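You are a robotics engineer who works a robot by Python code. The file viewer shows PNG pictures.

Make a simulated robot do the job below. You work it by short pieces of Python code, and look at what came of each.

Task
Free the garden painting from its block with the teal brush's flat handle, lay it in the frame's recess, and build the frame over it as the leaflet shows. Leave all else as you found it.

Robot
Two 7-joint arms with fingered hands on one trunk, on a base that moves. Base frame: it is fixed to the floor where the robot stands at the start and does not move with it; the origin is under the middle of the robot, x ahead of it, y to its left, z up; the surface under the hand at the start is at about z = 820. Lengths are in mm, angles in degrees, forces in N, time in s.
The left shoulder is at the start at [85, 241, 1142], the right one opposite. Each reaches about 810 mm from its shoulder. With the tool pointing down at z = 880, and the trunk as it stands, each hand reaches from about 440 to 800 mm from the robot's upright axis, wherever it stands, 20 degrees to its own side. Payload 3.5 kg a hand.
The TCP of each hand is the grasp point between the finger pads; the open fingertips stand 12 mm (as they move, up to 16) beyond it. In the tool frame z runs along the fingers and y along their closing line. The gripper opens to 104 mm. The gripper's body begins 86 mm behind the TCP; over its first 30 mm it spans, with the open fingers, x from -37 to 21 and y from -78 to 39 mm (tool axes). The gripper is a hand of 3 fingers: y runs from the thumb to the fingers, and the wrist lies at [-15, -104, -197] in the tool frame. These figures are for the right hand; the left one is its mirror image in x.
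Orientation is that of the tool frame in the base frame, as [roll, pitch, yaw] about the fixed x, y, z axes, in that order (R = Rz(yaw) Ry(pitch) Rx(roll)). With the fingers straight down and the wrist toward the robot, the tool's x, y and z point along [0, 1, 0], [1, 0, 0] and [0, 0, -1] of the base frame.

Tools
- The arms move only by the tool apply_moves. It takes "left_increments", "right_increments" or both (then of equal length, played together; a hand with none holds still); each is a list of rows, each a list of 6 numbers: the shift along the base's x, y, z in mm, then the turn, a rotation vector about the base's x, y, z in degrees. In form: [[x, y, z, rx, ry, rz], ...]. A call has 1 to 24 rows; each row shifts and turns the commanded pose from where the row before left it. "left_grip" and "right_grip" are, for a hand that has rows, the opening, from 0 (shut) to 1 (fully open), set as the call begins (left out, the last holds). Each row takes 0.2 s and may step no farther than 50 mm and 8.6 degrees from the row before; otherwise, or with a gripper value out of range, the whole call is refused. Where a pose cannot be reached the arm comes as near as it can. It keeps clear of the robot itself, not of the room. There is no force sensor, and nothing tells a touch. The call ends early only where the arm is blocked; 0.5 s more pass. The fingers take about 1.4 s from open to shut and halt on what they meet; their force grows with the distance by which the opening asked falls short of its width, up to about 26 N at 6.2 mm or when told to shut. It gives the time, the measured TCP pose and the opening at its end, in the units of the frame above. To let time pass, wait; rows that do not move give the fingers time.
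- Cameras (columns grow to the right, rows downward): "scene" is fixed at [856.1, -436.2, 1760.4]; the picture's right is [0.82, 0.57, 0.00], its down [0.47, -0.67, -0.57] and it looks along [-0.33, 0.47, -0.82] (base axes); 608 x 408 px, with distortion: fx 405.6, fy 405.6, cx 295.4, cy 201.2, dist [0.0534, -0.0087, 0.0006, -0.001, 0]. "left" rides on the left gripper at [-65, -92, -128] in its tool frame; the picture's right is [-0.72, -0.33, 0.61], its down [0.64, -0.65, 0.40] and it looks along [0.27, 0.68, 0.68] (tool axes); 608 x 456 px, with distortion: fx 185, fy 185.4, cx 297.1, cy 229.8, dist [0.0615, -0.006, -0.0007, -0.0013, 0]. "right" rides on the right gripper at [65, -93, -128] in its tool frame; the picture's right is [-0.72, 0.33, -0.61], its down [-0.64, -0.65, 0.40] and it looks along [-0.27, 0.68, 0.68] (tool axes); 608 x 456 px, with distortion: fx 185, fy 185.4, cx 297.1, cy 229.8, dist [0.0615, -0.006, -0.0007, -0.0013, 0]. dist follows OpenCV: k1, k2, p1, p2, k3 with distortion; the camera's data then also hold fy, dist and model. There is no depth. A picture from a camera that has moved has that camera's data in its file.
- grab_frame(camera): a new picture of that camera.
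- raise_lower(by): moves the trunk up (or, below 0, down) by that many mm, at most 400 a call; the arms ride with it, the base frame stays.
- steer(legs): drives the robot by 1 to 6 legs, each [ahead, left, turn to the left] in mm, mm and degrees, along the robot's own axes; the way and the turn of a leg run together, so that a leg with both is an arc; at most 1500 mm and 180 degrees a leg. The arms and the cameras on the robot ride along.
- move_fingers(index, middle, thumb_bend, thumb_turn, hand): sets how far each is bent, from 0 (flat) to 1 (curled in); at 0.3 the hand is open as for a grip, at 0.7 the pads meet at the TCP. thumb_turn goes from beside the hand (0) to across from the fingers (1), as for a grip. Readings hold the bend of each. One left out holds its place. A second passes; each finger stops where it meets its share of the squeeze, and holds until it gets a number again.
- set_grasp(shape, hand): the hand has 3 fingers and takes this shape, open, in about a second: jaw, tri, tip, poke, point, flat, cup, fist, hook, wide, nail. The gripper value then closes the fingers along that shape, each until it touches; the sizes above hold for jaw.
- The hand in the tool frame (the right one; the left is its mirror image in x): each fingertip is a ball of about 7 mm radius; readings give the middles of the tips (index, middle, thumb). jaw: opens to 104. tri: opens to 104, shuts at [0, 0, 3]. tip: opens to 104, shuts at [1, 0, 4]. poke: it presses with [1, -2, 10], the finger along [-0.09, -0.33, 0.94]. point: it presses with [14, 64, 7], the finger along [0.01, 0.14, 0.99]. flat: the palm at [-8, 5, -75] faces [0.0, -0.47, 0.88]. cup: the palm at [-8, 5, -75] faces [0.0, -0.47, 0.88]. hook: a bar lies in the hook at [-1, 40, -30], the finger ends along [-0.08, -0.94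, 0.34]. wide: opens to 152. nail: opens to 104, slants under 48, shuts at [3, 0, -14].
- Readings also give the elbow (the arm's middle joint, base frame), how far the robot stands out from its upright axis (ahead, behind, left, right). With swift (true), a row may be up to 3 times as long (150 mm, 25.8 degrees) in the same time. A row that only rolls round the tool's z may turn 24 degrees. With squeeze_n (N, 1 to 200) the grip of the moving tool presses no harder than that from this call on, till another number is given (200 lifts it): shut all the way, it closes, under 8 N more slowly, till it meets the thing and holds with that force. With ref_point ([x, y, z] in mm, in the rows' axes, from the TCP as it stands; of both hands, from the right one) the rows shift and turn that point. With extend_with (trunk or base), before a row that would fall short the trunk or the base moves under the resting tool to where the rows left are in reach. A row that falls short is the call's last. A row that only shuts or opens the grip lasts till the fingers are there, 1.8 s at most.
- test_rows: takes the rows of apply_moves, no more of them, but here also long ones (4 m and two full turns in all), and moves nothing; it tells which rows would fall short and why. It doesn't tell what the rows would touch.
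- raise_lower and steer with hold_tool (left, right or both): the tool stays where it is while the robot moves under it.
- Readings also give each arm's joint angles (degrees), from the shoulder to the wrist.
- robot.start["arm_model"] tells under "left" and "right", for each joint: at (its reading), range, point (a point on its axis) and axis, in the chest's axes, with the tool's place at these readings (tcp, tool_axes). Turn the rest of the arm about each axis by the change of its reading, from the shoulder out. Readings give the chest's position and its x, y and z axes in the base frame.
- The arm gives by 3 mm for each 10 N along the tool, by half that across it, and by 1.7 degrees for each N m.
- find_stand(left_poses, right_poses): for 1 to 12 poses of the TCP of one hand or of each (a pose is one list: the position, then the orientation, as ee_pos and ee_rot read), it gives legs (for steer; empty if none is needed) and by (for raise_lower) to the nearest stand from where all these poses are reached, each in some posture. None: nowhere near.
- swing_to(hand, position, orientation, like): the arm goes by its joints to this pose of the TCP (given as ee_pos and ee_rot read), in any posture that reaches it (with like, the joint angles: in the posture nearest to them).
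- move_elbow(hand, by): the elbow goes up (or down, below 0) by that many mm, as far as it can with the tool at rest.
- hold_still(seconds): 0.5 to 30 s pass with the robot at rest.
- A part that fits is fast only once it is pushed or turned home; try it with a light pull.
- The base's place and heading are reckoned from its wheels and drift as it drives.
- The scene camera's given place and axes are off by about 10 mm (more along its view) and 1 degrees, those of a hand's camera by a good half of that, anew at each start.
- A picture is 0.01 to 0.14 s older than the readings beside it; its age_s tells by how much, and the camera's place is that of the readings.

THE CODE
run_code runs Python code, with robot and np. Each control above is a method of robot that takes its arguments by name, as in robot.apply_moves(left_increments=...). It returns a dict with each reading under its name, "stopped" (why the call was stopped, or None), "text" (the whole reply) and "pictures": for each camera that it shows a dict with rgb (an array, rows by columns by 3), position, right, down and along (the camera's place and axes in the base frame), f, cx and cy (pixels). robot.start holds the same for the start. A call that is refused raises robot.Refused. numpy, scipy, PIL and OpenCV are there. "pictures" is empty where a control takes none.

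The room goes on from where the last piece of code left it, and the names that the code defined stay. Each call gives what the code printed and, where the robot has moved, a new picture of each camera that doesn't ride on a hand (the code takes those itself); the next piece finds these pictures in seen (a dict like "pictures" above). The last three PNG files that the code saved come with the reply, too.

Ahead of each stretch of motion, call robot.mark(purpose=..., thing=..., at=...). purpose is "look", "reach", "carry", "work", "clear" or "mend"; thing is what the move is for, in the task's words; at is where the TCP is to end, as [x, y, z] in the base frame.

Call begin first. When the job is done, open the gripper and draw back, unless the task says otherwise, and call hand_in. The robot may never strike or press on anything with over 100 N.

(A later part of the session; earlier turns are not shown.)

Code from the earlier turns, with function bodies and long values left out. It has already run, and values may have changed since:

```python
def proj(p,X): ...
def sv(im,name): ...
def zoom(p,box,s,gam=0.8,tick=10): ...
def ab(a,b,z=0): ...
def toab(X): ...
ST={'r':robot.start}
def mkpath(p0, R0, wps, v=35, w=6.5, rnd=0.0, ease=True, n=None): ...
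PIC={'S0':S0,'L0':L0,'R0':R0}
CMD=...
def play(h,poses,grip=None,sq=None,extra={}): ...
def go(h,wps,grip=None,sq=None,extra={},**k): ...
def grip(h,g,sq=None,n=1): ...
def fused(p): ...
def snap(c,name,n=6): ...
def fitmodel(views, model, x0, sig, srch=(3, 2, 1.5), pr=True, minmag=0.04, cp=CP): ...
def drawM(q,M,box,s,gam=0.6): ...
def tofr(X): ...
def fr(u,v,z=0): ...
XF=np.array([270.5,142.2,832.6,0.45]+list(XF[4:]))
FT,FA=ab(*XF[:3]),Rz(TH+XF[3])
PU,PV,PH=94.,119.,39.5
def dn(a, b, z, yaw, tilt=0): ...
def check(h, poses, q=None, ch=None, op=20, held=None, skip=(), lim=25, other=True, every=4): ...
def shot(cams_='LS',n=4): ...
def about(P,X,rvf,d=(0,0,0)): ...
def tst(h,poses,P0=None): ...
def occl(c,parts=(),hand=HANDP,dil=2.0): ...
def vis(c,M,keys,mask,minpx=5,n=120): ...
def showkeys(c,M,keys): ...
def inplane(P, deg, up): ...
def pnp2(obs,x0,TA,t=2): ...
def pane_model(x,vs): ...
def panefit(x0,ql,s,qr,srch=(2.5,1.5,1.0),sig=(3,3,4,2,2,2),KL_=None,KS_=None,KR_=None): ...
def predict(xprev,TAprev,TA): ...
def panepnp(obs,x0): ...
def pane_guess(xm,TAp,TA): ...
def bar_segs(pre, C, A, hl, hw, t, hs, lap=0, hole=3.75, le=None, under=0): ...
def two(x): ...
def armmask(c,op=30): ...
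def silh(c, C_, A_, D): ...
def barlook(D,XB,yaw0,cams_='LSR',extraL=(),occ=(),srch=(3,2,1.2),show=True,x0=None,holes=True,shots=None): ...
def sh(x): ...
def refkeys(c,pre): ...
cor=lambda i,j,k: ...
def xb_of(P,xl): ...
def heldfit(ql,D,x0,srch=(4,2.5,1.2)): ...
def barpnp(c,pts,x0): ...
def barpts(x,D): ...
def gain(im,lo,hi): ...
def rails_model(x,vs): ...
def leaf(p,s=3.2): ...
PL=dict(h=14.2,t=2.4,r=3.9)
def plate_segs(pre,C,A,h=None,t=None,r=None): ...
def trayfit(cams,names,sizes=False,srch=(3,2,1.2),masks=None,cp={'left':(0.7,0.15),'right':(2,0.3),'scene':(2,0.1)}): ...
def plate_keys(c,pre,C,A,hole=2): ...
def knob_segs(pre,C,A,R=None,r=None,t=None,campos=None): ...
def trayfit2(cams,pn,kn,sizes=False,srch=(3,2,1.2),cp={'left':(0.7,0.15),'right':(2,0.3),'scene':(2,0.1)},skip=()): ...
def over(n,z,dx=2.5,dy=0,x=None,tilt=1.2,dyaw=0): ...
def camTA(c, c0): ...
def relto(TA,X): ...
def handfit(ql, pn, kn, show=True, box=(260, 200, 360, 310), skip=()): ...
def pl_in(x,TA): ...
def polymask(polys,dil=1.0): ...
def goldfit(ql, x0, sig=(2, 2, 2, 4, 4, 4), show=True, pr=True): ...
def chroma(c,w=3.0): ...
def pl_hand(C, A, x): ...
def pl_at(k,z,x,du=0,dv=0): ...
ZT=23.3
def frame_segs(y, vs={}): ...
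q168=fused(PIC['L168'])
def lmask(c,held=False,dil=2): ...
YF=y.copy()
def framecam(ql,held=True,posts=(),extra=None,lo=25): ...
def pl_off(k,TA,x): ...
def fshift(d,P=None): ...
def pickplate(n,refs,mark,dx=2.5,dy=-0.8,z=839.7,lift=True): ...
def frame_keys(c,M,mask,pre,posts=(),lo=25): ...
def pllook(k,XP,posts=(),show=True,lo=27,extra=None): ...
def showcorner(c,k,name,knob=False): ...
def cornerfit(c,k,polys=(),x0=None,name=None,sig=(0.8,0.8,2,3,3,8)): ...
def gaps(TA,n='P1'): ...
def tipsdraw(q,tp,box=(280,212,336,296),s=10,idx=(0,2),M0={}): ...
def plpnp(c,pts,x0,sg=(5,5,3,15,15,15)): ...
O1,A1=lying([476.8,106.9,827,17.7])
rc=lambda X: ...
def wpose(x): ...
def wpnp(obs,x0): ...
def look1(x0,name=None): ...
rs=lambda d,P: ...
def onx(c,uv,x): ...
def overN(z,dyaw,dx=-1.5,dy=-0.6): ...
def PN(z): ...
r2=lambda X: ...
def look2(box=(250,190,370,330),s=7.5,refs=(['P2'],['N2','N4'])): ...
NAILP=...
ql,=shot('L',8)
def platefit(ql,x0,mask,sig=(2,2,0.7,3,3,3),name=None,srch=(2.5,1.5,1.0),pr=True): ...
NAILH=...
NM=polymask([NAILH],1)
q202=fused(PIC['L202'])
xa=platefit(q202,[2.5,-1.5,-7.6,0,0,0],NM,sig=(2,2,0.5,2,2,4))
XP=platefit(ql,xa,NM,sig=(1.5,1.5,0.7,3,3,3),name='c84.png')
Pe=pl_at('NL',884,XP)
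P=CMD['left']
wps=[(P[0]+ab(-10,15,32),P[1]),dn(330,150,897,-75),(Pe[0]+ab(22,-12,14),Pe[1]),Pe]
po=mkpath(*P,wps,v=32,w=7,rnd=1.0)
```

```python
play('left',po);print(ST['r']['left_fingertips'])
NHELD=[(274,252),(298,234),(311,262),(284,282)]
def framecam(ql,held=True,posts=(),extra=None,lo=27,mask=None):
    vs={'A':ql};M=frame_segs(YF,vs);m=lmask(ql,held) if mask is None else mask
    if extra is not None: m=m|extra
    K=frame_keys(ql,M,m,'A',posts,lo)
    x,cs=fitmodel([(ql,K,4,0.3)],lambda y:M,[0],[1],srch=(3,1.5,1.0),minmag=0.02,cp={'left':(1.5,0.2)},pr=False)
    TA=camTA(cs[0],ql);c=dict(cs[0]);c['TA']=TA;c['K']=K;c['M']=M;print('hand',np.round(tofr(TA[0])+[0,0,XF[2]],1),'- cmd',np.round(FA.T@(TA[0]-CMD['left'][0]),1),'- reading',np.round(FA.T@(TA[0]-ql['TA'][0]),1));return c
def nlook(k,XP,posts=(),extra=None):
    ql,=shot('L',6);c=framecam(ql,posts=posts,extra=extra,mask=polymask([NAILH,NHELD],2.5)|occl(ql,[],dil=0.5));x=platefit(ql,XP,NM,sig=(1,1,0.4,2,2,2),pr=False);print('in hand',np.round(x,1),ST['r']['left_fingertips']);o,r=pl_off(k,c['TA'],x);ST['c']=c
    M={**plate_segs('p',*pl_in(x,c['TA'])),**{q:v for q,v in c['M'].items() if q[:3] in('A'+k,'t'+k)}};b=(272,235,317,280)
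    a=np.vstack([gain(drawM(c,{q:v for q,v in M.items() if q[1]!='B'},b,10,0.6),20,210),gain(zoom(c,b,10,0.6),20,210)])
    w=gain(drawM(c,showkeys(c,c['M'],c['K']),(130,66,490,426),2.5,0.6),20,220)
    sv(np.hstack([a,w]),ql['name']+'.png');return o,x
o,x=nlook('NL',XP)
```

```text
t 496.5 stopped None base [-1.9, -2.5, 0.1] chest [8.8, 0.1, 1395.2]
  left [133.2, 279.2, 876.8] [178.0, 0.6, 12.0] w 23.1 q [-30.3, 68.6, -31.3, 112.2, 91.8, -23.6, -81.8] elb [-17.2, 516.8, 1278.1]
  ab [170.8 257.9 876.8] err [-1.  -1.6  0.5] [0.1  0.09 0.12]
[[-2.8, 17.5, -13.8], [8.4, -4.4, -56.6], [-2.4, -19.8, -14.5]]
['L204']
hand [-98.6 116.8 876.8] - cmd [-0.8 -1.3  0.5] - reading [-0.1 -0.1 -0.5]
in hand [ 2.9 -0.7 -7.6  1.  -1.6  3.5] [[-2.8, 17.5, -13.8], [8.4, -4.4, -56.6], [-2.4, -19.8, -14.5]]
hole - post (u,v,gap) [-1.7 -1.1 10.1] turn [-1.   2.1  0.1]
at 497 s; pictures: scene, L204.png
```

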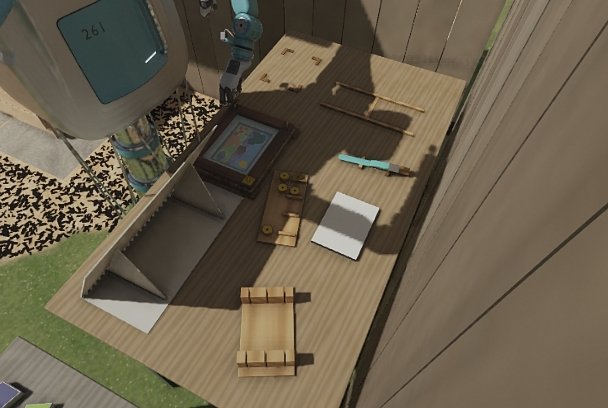

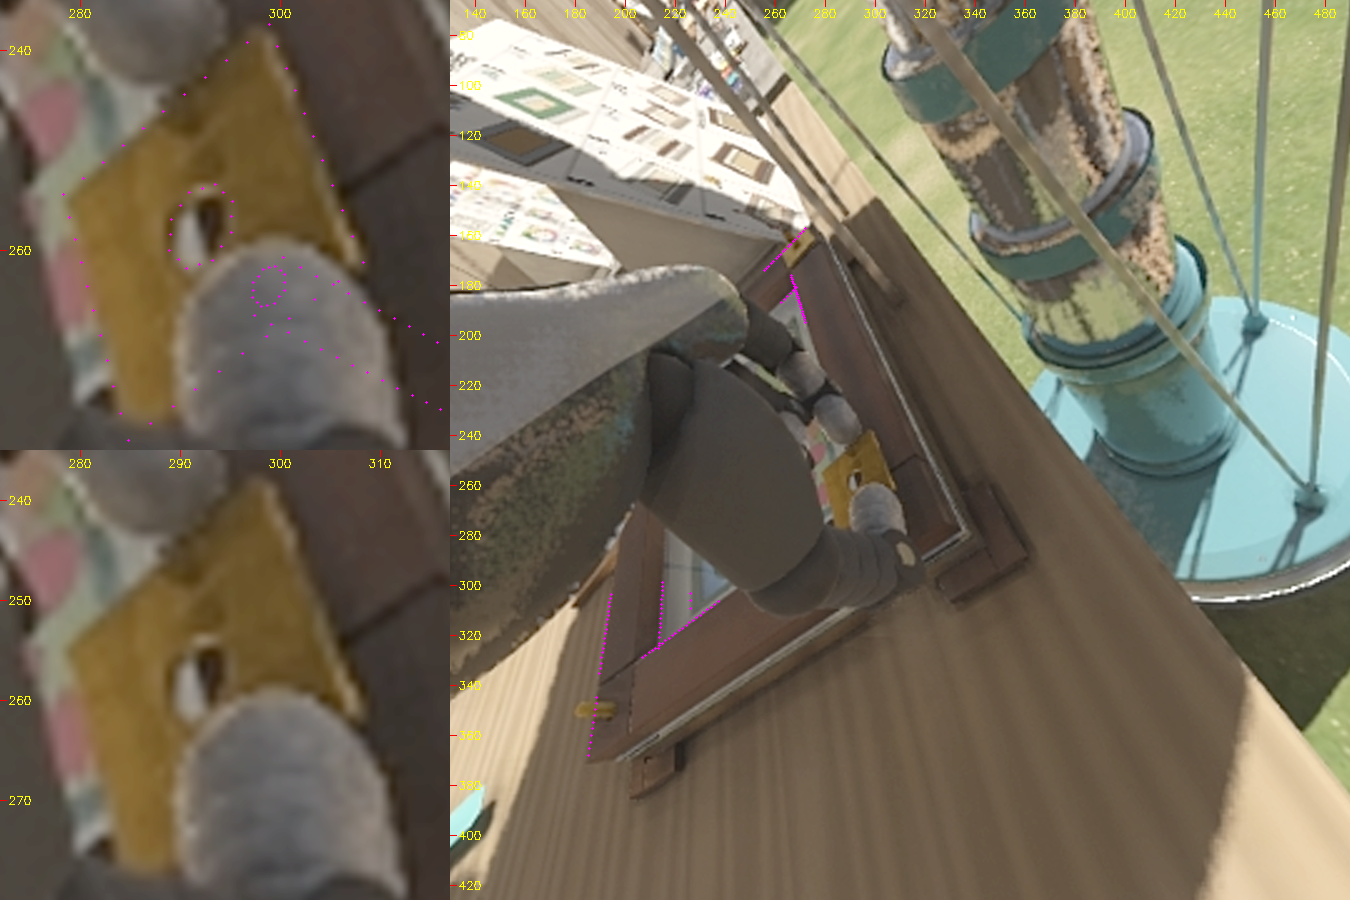

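```python
c=ST['c'];M=c['M'];Ms={k:v for k,v in M.items() if k in('rNo','rLo','jNL','eNL','rNob','rLob','jFL','sFL','sNL','tFL0','tFL2','tFL4','tFL6','AFLa','AFLb')}
c168=cs168=None
_,=[0];c168=framecam(q168,held=False,posts=['NL','FL'])
M8=c168['M'];Ms8={k:v for k,v in M8.items() if k in Ms}
sv(np.hstack([gain(drawM(c,Ms,(280,220,360,310),8,0.6),20,150),gain(drawM(c168,Ms8,(350,145,430,235),8,0.6),20,150)]),'c85.png')
sv(gain(drawM(c,Ms,(170,290,300,390),8,0.6),20,150),'c86.png')
```

```text
hand [3.000e-01 1.195e+02 8.558e+02] - cmd [ 98.1   1.3 -20.5] - reading [-0.3  0.4  0.5]
at 497 s; pictures: c85.png, c86.png
```

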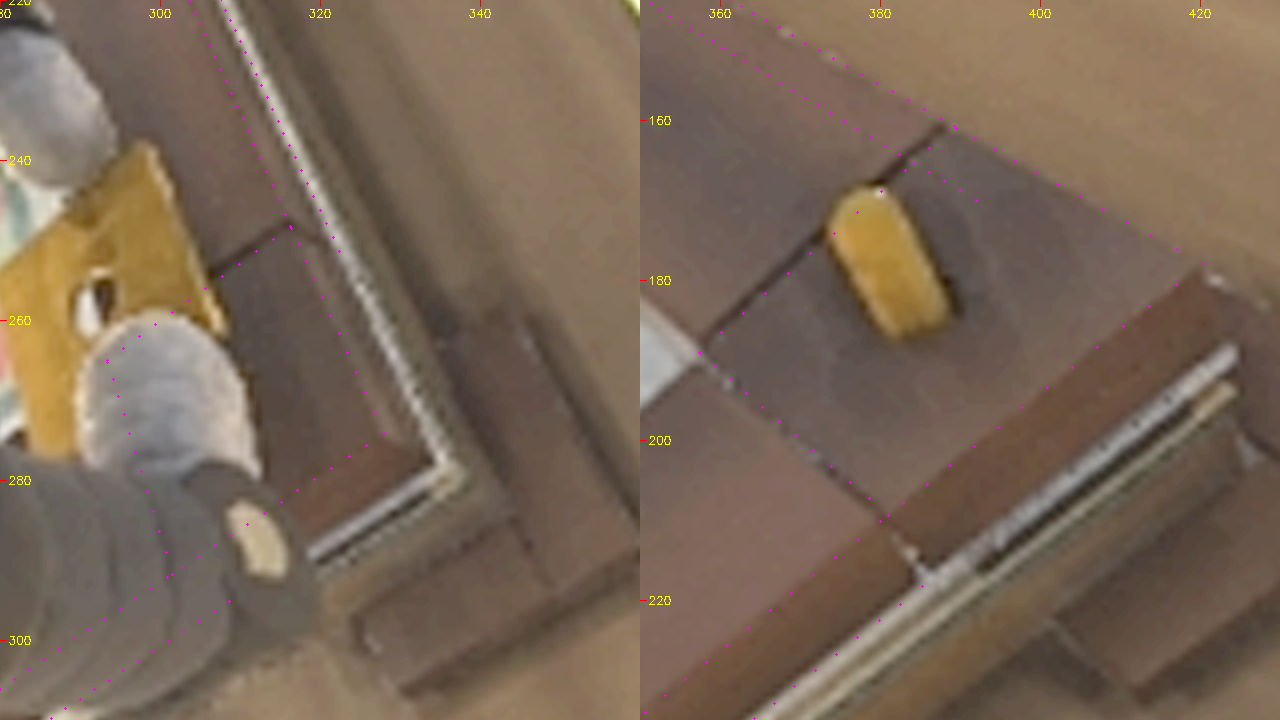

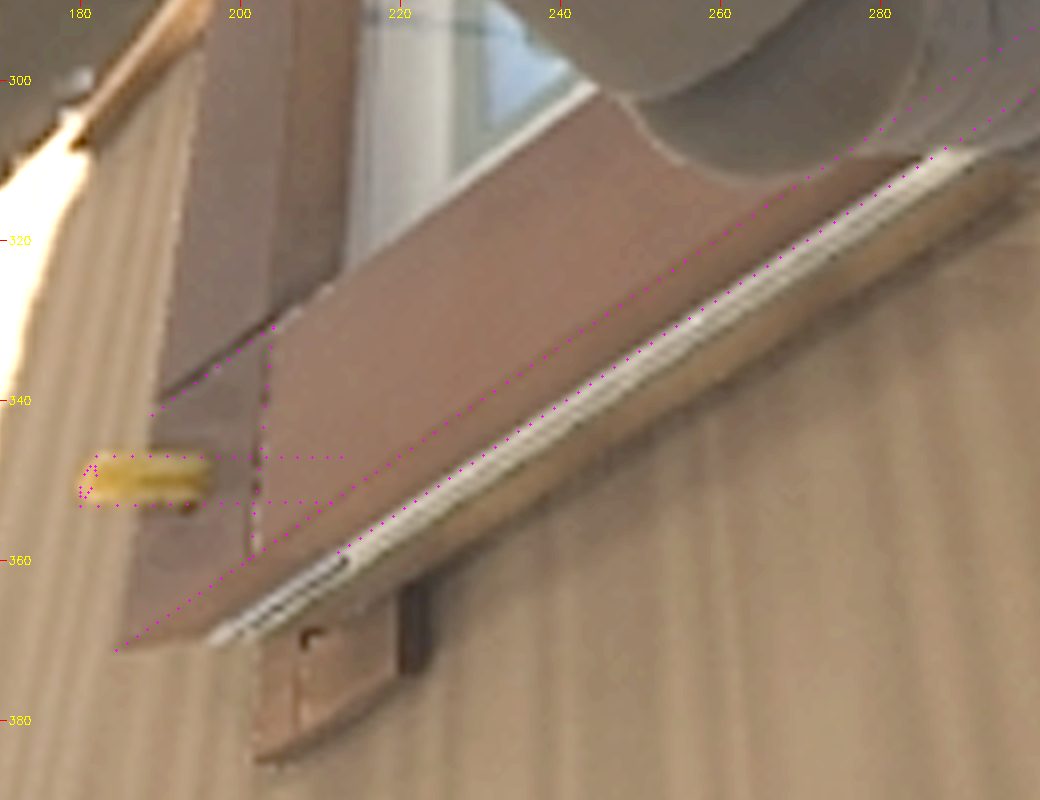

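```python
XP=x.copy();go('left',[fshift((1.5,1.0,-8.3))],v=4)
o,x=nlook('NL',XP,['FL'])
```

```text
t 497.5 stopped None base [-1.9, -2.5, 0.1] chest [8.8, 0.1, 1395.2]
  left [134.3, 282.2, 868.2] [178.0, 0.8, 12.0] w 23.1 q [-29.5, 67.0, -31.3, 110.0, 93.3, -24.9, -84.3] elb [-20.1, 512.5, 1267.7]
  ab [172.3 260.8 868.2] err [-1.   0.2  0.2] [0.09 0.29 0.12]
['L205']
hand [-96.5 119.7 868.4] - cmd [-0.2  0.6  0.4] - reading [0.4 0.2 0.1]
in hand [ 3.1 -1.  -7.6  0.3 -1.8  3.6] [[-2.8, 17.5, -13.8], [8.4, -4.4, -56.6], [-2.4, -19.8, -14.5]]
hole - post (u,v,gap) [0.6 2.1 1.7] turn [-1.7  2.4 -0.1]
at 498 s; pictures: scene, L205.png
```

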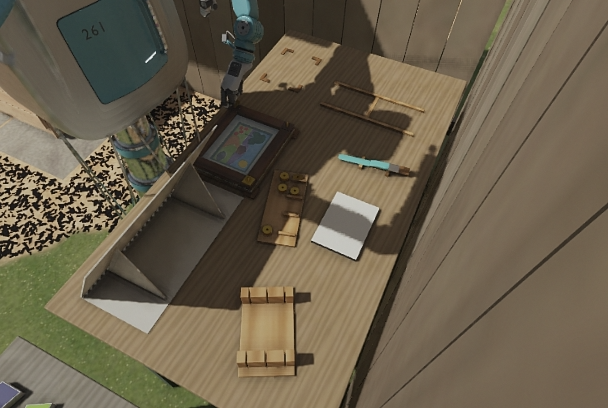

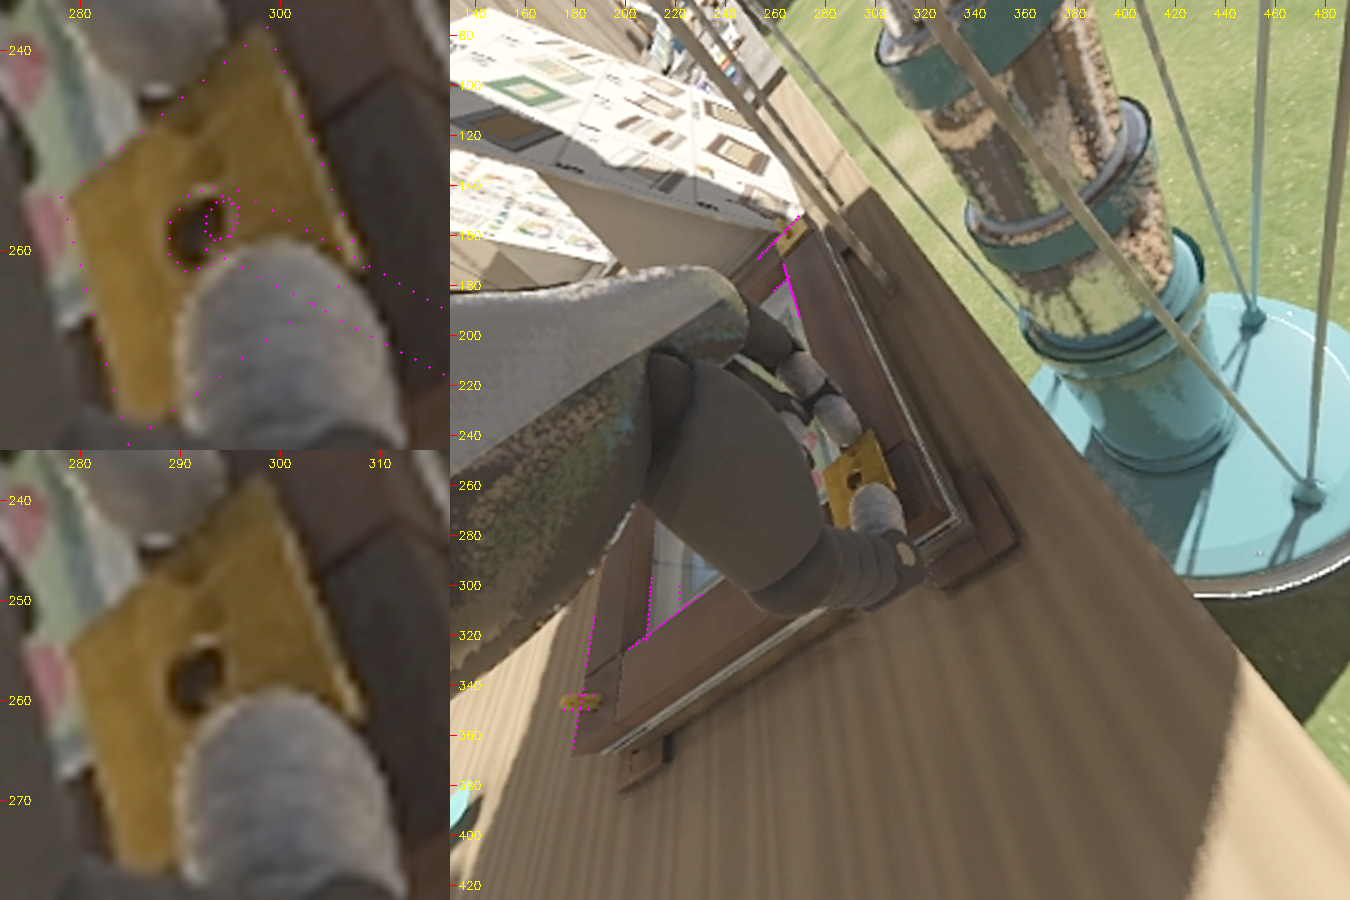

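```python
go('left',[fshift((-0.5,-1.8,-0.3))],v=4)
o,x=nlook('NL',XP,['FL'])
```

```text
t 498.0 stopped None base [-1.9, -2.5, 0.1] chest [8.8, 0.1, 1395.2]
  left [133.3, 280.9, 867.5] [178.0, 0.7, 11.9] w 23.1 q [-29.4, 66.9, -31.6, 110.1, 92.6, -24.7, -83.7] elb [-20.1, 512.5, 1267.7]
  ab [171.1 259.6 867.5] err [-1.7  0.9 -0.2] [0.1  0.19 0.02]
['L206']
hand [-96.6 118.5 867.8] - cmd [0.2 1.1 0.1] - reading [ 0.9 -0.1  0.1]
in hand [ 3.1 -0.9 -7.6  0.5 -1.8  3.8] [[-2.8, 17.5, -13.8], [8.4, -4.4, -56.6], [-2.4, -19.8, -14.5]]
hole - post (u,v,gap) [0.4 0.8 1.1] turn [-1.5  2.3 -0.2]
at 498 s; pictures: scene, L206.png
```

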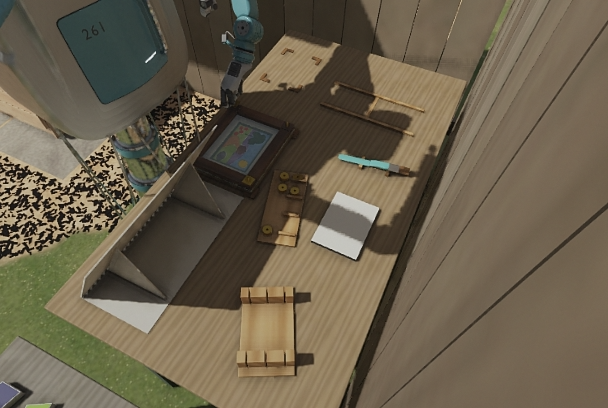

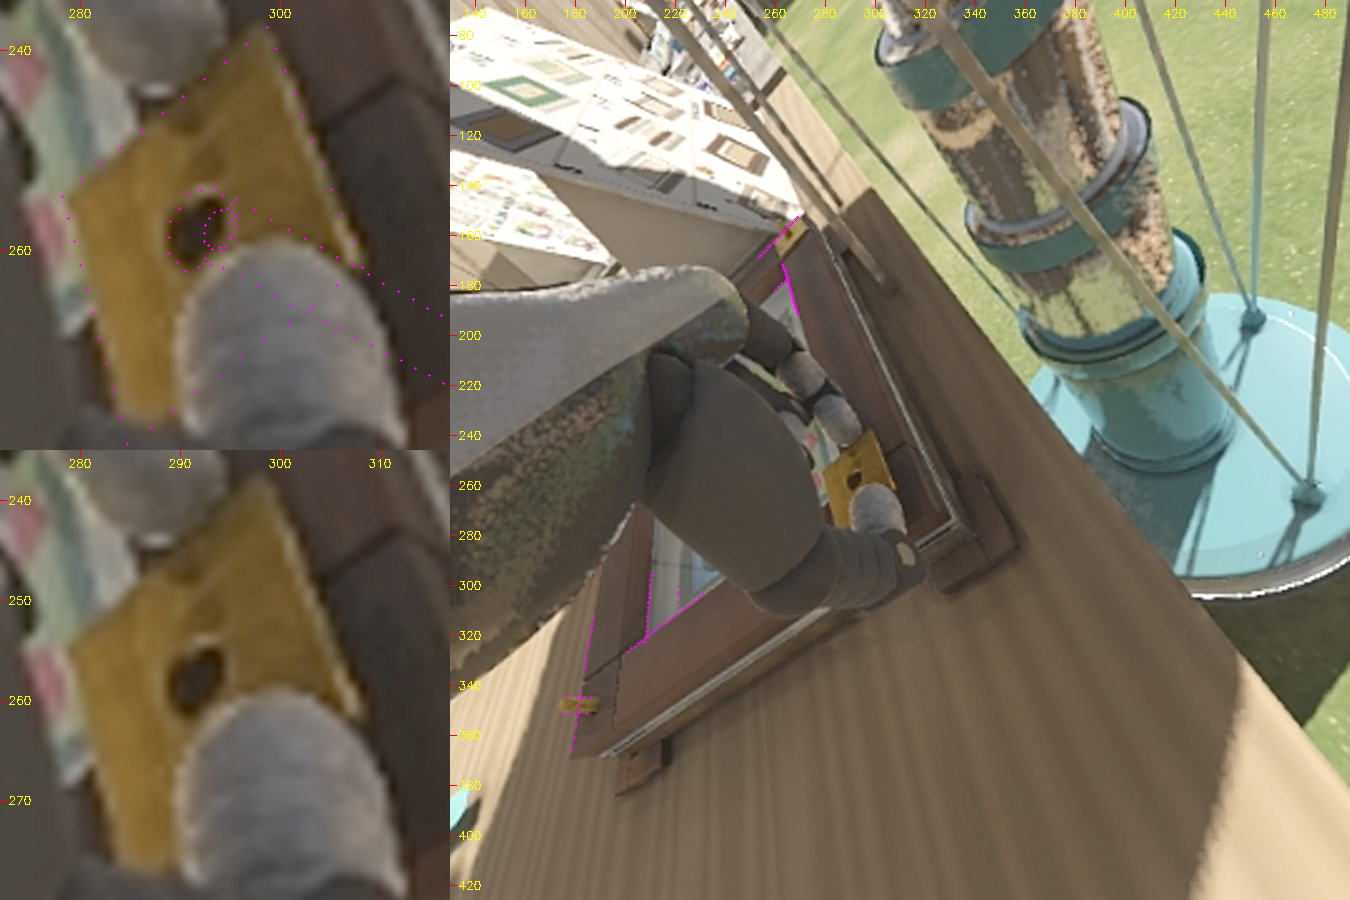

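```python
q=fused(snap('left','Lx5',30));c=ST['c']
ims=[gain(zoom(p,(284,250,300,266),30,0.6),40,130) for p in (fused(PIC['L205']),q)]+[gain(zoom(fused(PIC['L185']),(293,256,309,272),30,0.6),40,130)]
M=c['M'];Ms={k:v for k,v in M.items() if k in('rNo','rLo','jNL','eNL','rNob','rLob')}
sv(np.hstack(ims),'c87.png');q2=dict(c);q2['rgb']=q['rgb']
sv(gain(drawM(q2,Ms,(295,225,340,290),14,0.6),30,130),'c88.png')
print(np.round(q['rgb'][254:263,288:297,0]).astype(int));print(np.round(q['rgb'][254:263,288:297,2]).astype(int))
```

```text
[[70 65 60 62 77 71 59 54 53]
 [70 65 56 56 40 27 37 54 52]
 [71 56 37 33 23 22 26 55 52]
 [72 41 28 23 21 23 26 58 54]
 [73 34 25 20 22 24 28 56 55]
 [72 34 29 22 23 26 42 55 53]
 [71 41 28 23 26 34 54 59 72]
 [69 54 33 24 37 62 78 88 62]
 [67 67 55 44 54 79 80 60 55]]
[[22 20 20 26 44 40 27 19 17]
 [23 24 21 27 17  5 12 23 18]
 [26 19 11 14 10  9  7 27 19]
 [29 10  9 13 13 12  8 30 21]
 [31  6 10 12 14 12  8 27 22]
 [30  6 14 14 13 10 18 25 23]
 [29 11 10 11 11 12 27 32 49]
 [26 19  8  5 15 36 52 67 48]
 [21 26 21 16 27 52 59 47 47]]
at 498 s; pictures: c87.png, c88.png
```

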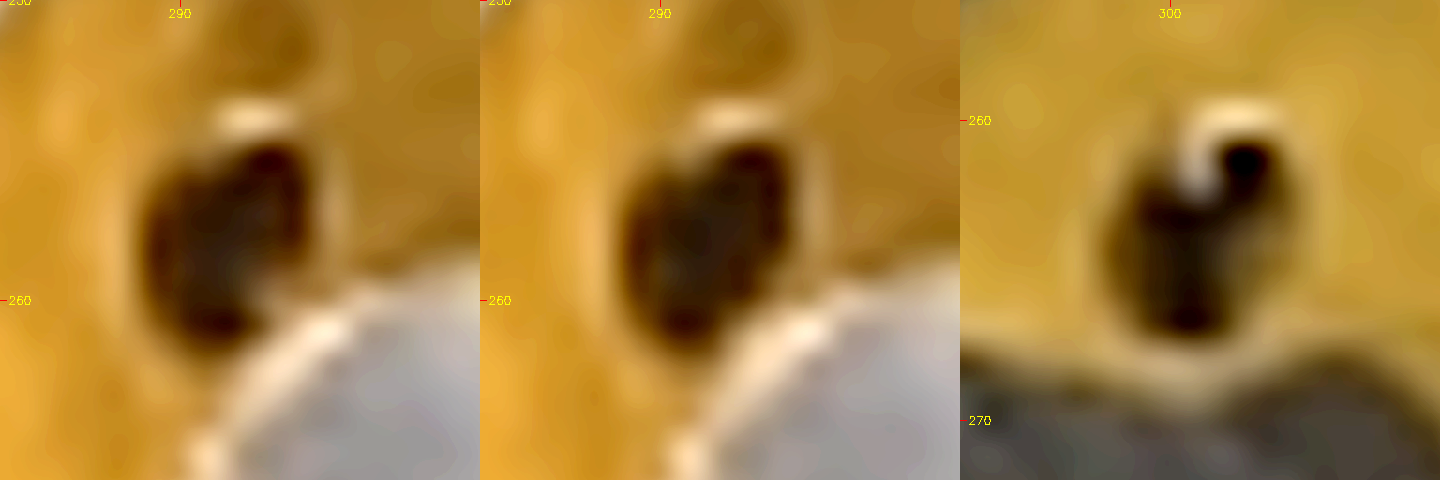

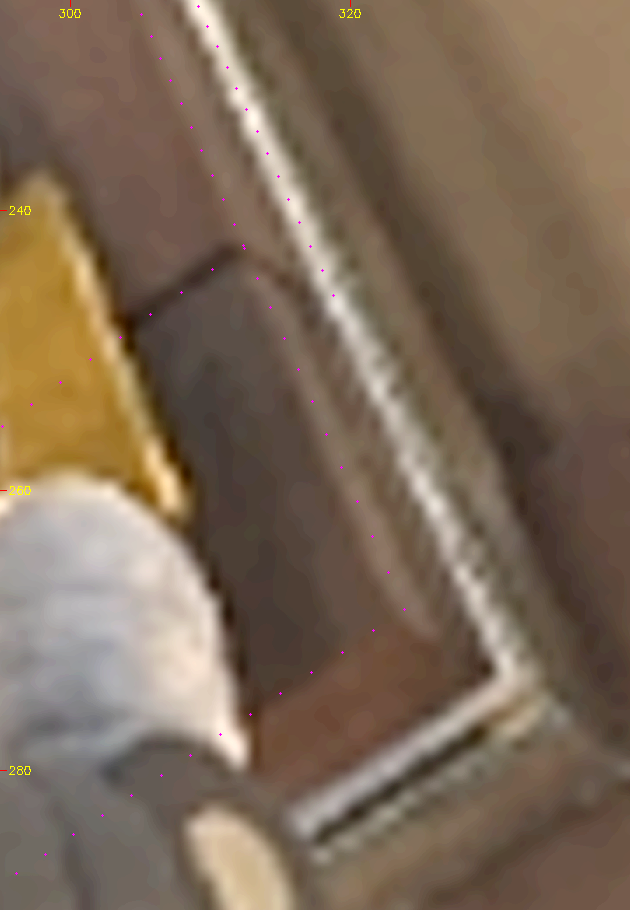

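```python
P=CMD['left'];play('left',[fshift(d,P) for d in [(-0.2,-0.6,-1.2),(-0.2,-0.6,-4.0)]])
o,x=nlook('NL',XP,['FL'])
```

```text
t 498.9 stopped None base [-1.9, -2.5, 0.1] chest [8.8, 0.1, 1395.2]
  left [134.6, 280.7, 862.9] [178.0, 0.7, 11.9] w 23.1 q [-28.8, 65.9, -31.7, 109.0, 93.0, -25.3, -84.7] elb [-20.0, 511.7, 1264.7]
  ab [172.4 259.2 862.9] err [-0.2  1.1 -0.8] [0.1  0.19 0.02]
['L207']
hand [-96.2 118.5 863.8] - cmd [0.8 1.8 0.1] - reading [0.  0.1 0.4]
in hand [ 3.  -0.7 -7.6  0.9 -1.9  3.1] [[-2.8, 17.5, -13.8], [8.4, -4.4, -56.6], [-2.4, -19.8, -14.5]]
hole - post (u,v,gap) [ 0.7  0.6 -2.8] turn [-1.1  2.5  0.4]
at 499 s; pictures: scene, L207.png
```

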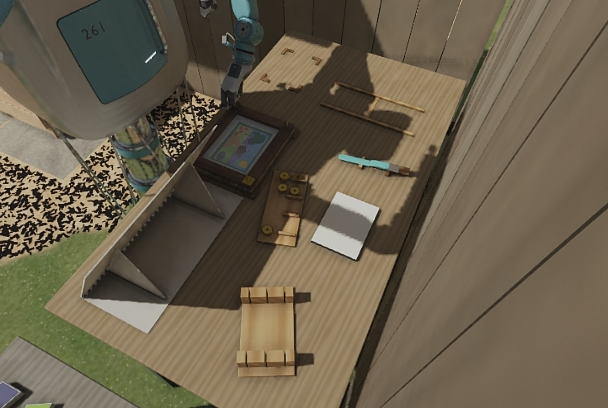

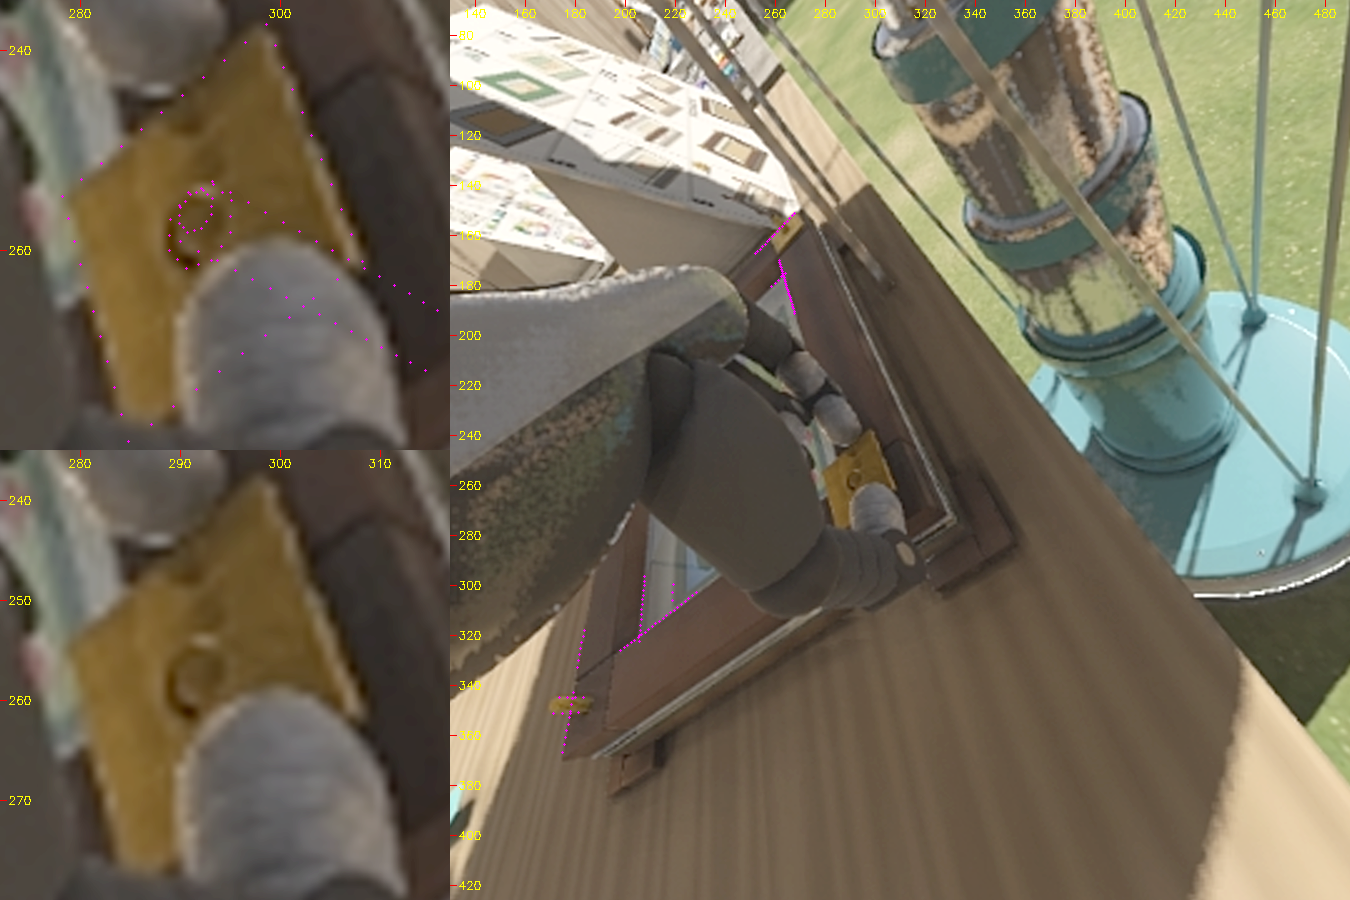

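```python
P=CMD['left'];play('left',[fshift(d,P) for d in [(-0.4,-0.4,-2.5),(-0.5,-0.5,-6),(-0.5,-0.5,-9.5),(-0.5,-0.5,-11.6)]])
robot.mark(purpose='clear',thing='third square corner plate',at=[float(x) for x in fr(-PU+10,PV,52)])
grip('left',0.38)
ql,=shot('L',6);c=framecam(ql,posts=['FL'],mask=polymask([NAILP,NHELD],2.5)|occl(ql,[],dil=0.5))
x=cornerfit(c,'NL',[NAILP],[0,0,0.5,0,0,0],'c89.png')
```

```text
t 500.0 stopped None base [-1.9, -2.5, 0.1] chest [8.9, 0.2, 1395.2]
  left [133.2, 279.8, 852.2] [178.0, 0.7, 12.0] w 22.8 q [-27.8, 63.7, -32.3, 106.7, 93.0, -26.1, -86.3] elb [-21.6, 505.1, 1251.2]
  ab [170.8 258.5 852.2] err [-1.2  0.9  0.1] [0.1  0.19 0.12]
t 501.3 stopped None base [-1.9, -2.5, 0.1] chest [8.9, 0.1, 1395.2]
  left [133.5, 278.9, 852.3] [178.0, 0.7, 11.9] w 40.1 q [-27.7, 63.5, -32.5, 106.6, 92.7, -26.1, -86.2] elb [-21.6, 505.1, 1251.2]
  ab [171.  257.6 852.3] err [-1.1 -0.1  0.2] [0.1  0.19 0.02]
  tips [[-1.9, 27.1, -14.1], [9.1, -3.7, -48.3], [-1.9, -28.6, -14.9]] bend [0.65, 0.93, 0.43, 1.0]
['L208']
hand [-98.1 116.6 852.7] - cmd [-0.5  0.4  0.6] - reading [0.1 0.1 0.2]
x [0.24, 0.26, 1.86, -0.82, -1.0, 7.08]
sd [0.42, 0.59, 0.75, 1.92, 1.45, 1.66]
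    left [-0.0, -0.0, -0.0, -0.0, 0.0, -0.0] [0.07, -0.11, -0.05, 0.17]
at 501 s; pictures: scene, c89.png
```

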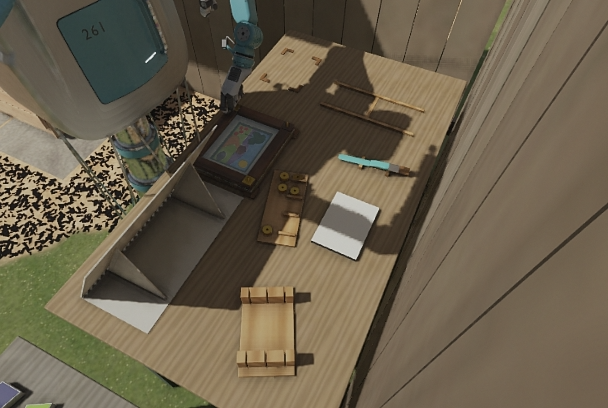

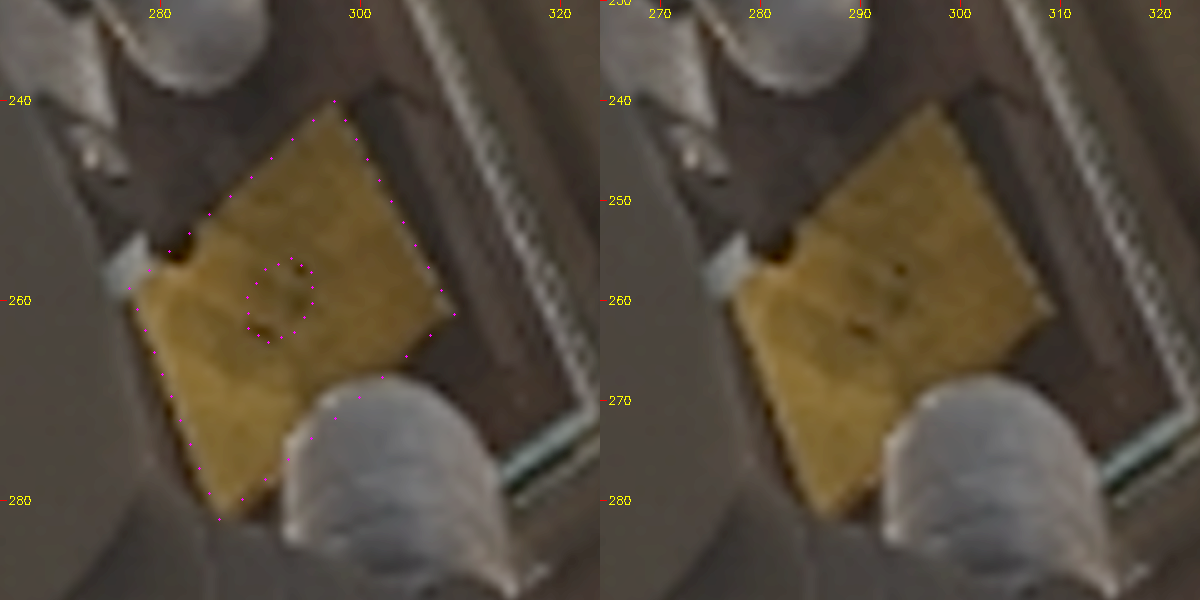

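```python
P=CMD['left'];e=c['TA'][0]-P[0];Xa=fr(-PU,PV,ZT)-e;print('post in tool',np.round(relto(c['TA'],fr(-PU,PV,ZT)),1))
robot.mark(purpose='mend',thing='third square corner plate (turned 7 degrees)',at=[float(x) for x in P[0]])
Pn=about(P,Xa,(0,0,-4.2),(1.5,1.2,0))
play('left',[Pn]*5,grip=0.22,sq=5);print(ST['r']['left_fingertips'])
ql,=shot('L',6);c=framecam(ql,posts=['FL'],mask=polymask([NAILH,NHELD],2.5)|occl(ql,[],dil=0.5))
x=cornerfit(c,'NL',[NAILH],[0,0,1.4,0,0,2],'c90.png')
```

```text
post in tool [ 4.2 -2.  -3.3]
t 502.8 stopped None base [-1.9, -2.5, 0.1] chest [8.9, 0.2, 1395.2]
  left [134.9, 281.2, 852.8] [177.9, 0.8, 7.8] w 23.4 q [-25.7, 63.4, -32.8, 105.7, 93.6, -30.2, -89.7] elb [-17.8, 504.3, 1250.9]
  ab [172.7 259.7 852.8] err [-0.7  0.5  0.7] [0.01 0.29 0.12]
[[-3.3, 17.5, -14.1], [9.1, -3.7, -48.3], [-2.2, -20.9, -14.6]]
['L209']
hand [-95.3 118.7 852.6] - cmd [0.9 0.9 0.5] - reading [ 0.8 -0.  -0.1]
x [0.45, 0.07, 2.38, -0.34, -0.33, 4.15]
sd [0.35, 0.68, 0.72, 1.49, 1.28, 1.19]
    left [-0.0, -0.0, -0.0, -0.0, 0.0, -0.0] [-0.04, -0.04, -0.01, 0.0]
at 503 s; pictures: scene, c90.png
```

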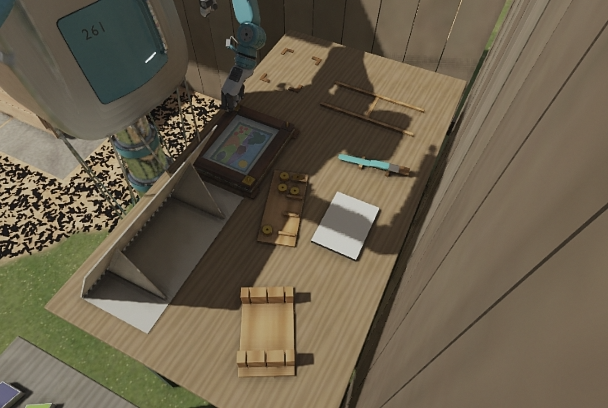

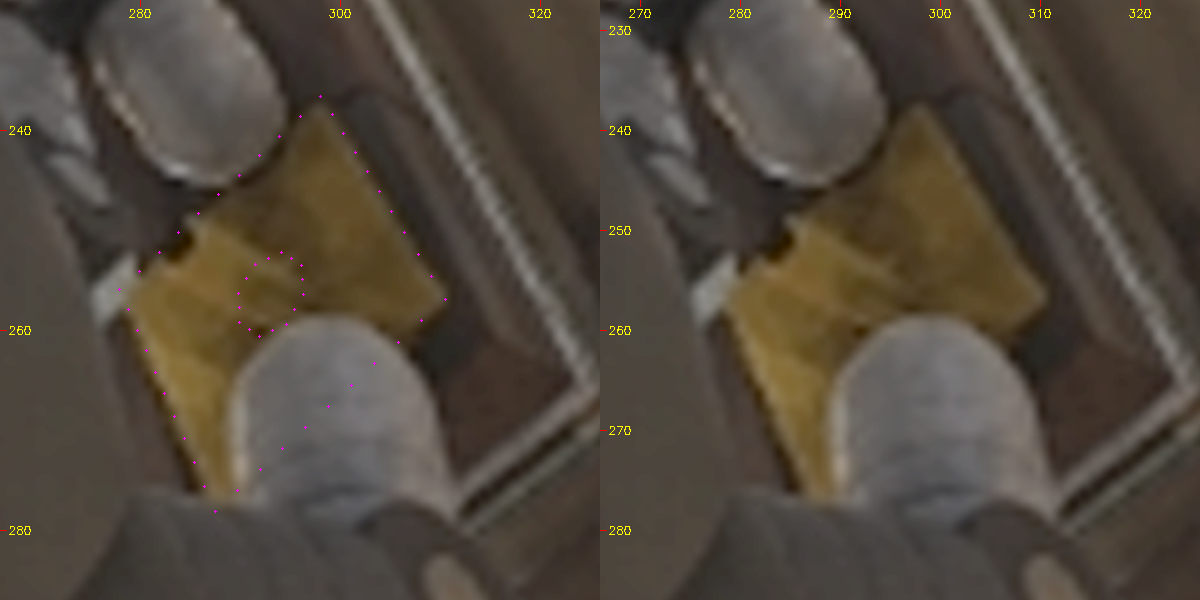

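```python
P=CMD['left'];e=c['TA'][0]-P[0];Xa=fr(-PU,PV,ZT)-e
play('left',[about(P,Xa,(0,0,y),(0,0,0)) for y in (-2.3,-4.6)])
robot.mark(purpose='clear',thing='third square corner plate',at=[float(x) for x in fr(-PU+10,PV,52)])
grip('left',0.36)
ql,=shot('L',6);c=framecam(ql,posts=['FL'],mask=polymask([NAILP,NHELD],2.5)|occl(ql,[],dil=0.5))
x=cornerfit(c,'NL',[NAILP],[0,0,1.4,0,0,0],'c91.png')
```

```text
t 503.7 stopped None base [-1.9, -2.5, 0.1] chest [8.8, 0.1, 1395.2]
  left [134.6, 281.4, 852.8] [178.0, 0.6, 3.2] w 23.9 q [-23.6, 63.1, -33.6, 105.1, 93.4, -33.9, -92.3] elb [-13.9, 501.5, 1250.1]
  ab [172.5 259.9 852.8] err [-0.9  0.7  0.7] [0.12 0.08 0.12]
t 504.5 stopped None base [-1.9, -2.5, 0.1] chest [8.8, 0.1, 1395.2]
  left [134.7, 281.4, 852.8] [178.0, 0.6, 3.2] w 37.3 q [-23.6, 63.1, -33.6, 105.0, 93.4, -33.9, -92.4] elb [-13.9, 501.5, 1250.1]
  ab [172.6 259.9 852.8] err [-0.8  0.6  0.7] [0.12 0.08 0.12]
  tips [[-1.5, 26.2, -13.8], [9.2, -3.3, -47.1], [-0.6, -26.1, -15.2]] bend [0.66, 0.93, 0.46, 1.0]
['L210']
hand [-95.2 119.  852.1] - cmd [1.  1.1 0. ] - reading [1.  0.1 0. ]
x [0.8, 0.27, 1.82, 0.19, -0.53, 3.79]
sd [0.3, 0.67, 0.68, 1.09, 1.51, 1.31]
    left [-0.0, -0.0, -0.0, -0.0, 0.0, -0.0] [-0.02, -0.0, 0.01, 0.04]
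at 505 s; pictures: scene, c91.png
```

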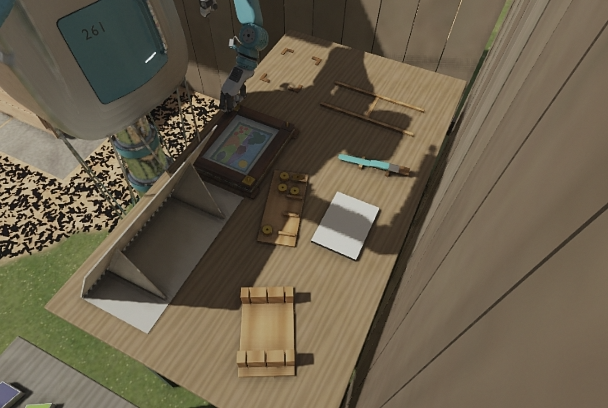

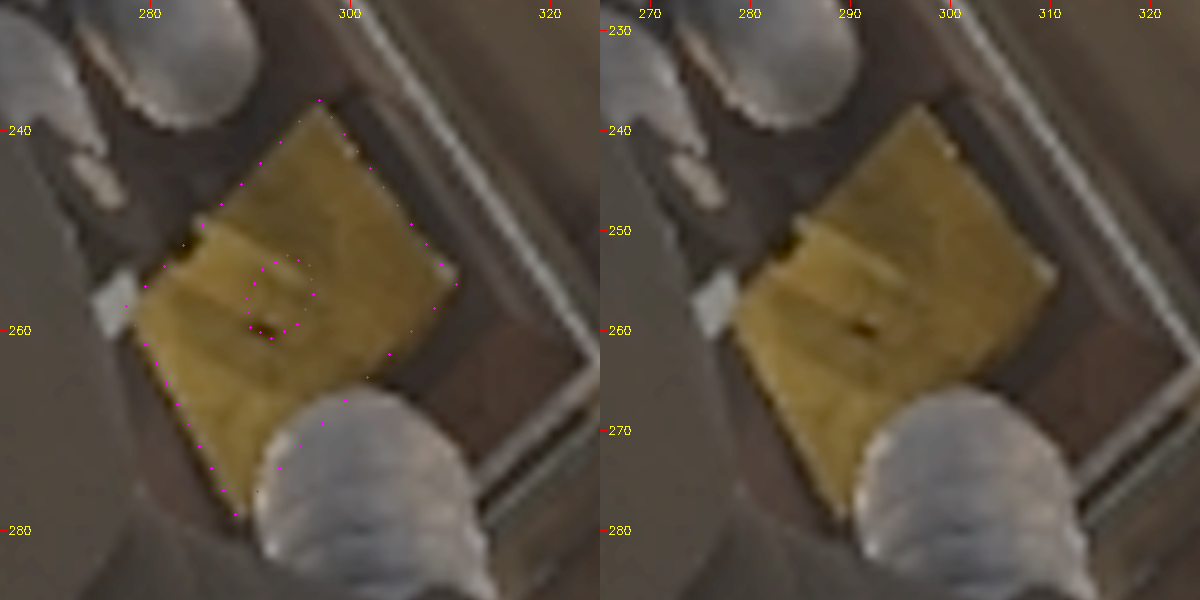

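```python
PL['t']=3.0;DONE={'FR','NR','NL'}
def PT(h,lam=13,eta=33.8):
    R=dn(0,0,0,17.7+6-90,lam)[1];X=O1+A1@np.array([-2.6-(eta-10.7)*0.105,eta,7.6+h]);return X-R@np.array([-2.3,-26.3,-15]),R
P=CMD['left'];Ph=PT(16);print(np.round(toab(Ph[0]),1))
wps=[(P[0]+np.array([0,0,30.]),P[1]),dn(330,190,892,-80,6),(Ph[0]+ab(-25,5,32),Ph[1]),Ph]
po=mkpath(*P,wps,v=38,w=8,rnd=0.9);t=tst('left',po+[PT(-2)]);print(len(po),t)
check('left',po+[PT(-2)],op=40,every=3,skip=('tray','table','frame'))
if 'every row' in t:
    robot.mark(purpose='reach',thing='fourth square corner plate',at=[float(x) for x in PT(0)[0]])
    play('left',po)
    c=look2(box=(255,200,365,320),s=8,refs=([],['N1','N2','N3','N4']));TA=c['TA'];tp=ST['r']['left_fingertips']
    print('index',np.round(rc(TA[0]+TA[1]@np.array(tp[0])),1),'thumb',np.round(rc(TA[0]+TA[1]@np.array(tp[2])),1))
    sv(tipsdraw(c,tp,(270,215,345,310),10,M0={k:v for k,v in plate_segs('p',*wpose([-2.6,10.7,7.6,-22,0,6])).items() if k[1]!='B'}),'c92.png')
```

```text
[475.5 111.9 841.9]
12 every row is in reach
   0 [174 259 868] [-21  68 -38 109  95 -30 -90] 0.0
   3 [255 223 887] [  3  67 -54 107  96 -28 -76] 0.0
   6 [353 176 888] [ 14  55 -53  96  93 -32 -65] 0.0
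   9 [444 123 870] [ 22  39 -51  76  94 -31 -66] 0.0
   12 [475 112 824] [ 26  26 -46  52 103 -36 -87] 0.0
  clearances {'postNL': (13.9, 1, 'h2'), 'railN': (1.1, 0, 'h1'), 'railL': (5.6, 0, 'h2'), 'railF': (12.5, 7, 'h2')}
t 507.4 stopped None base [-1.9, -2.5, 0.1] chest [8.8, 0.1, 1395.2]
  left [457.2, 175.6, 843.9] [166.7, 0.2, 31.7] w 37.3 q [21.4, 24.5, -33.2, 59.1, 88.3, -41.9, -78.7] elb [146.9, 353.4, 1139.1]
  ab [477.2 110.3 843.9] err [ 1.7 -1.7  2. ] [-0.36  0.06  0.  ]
['L211']
hand [475.8 112.2 843.2] - cmd [0.3 0.3 1.3] [[-1.5, 26.2, -13.8], [9.2, -3.3, -47.1], [-0.6, -26.1, -15.2]]
index [  1.7 -17.   35.7] thumb [-3. 34. 25.]
at 507 s; pictures: scene, L211.png, c92.png
```

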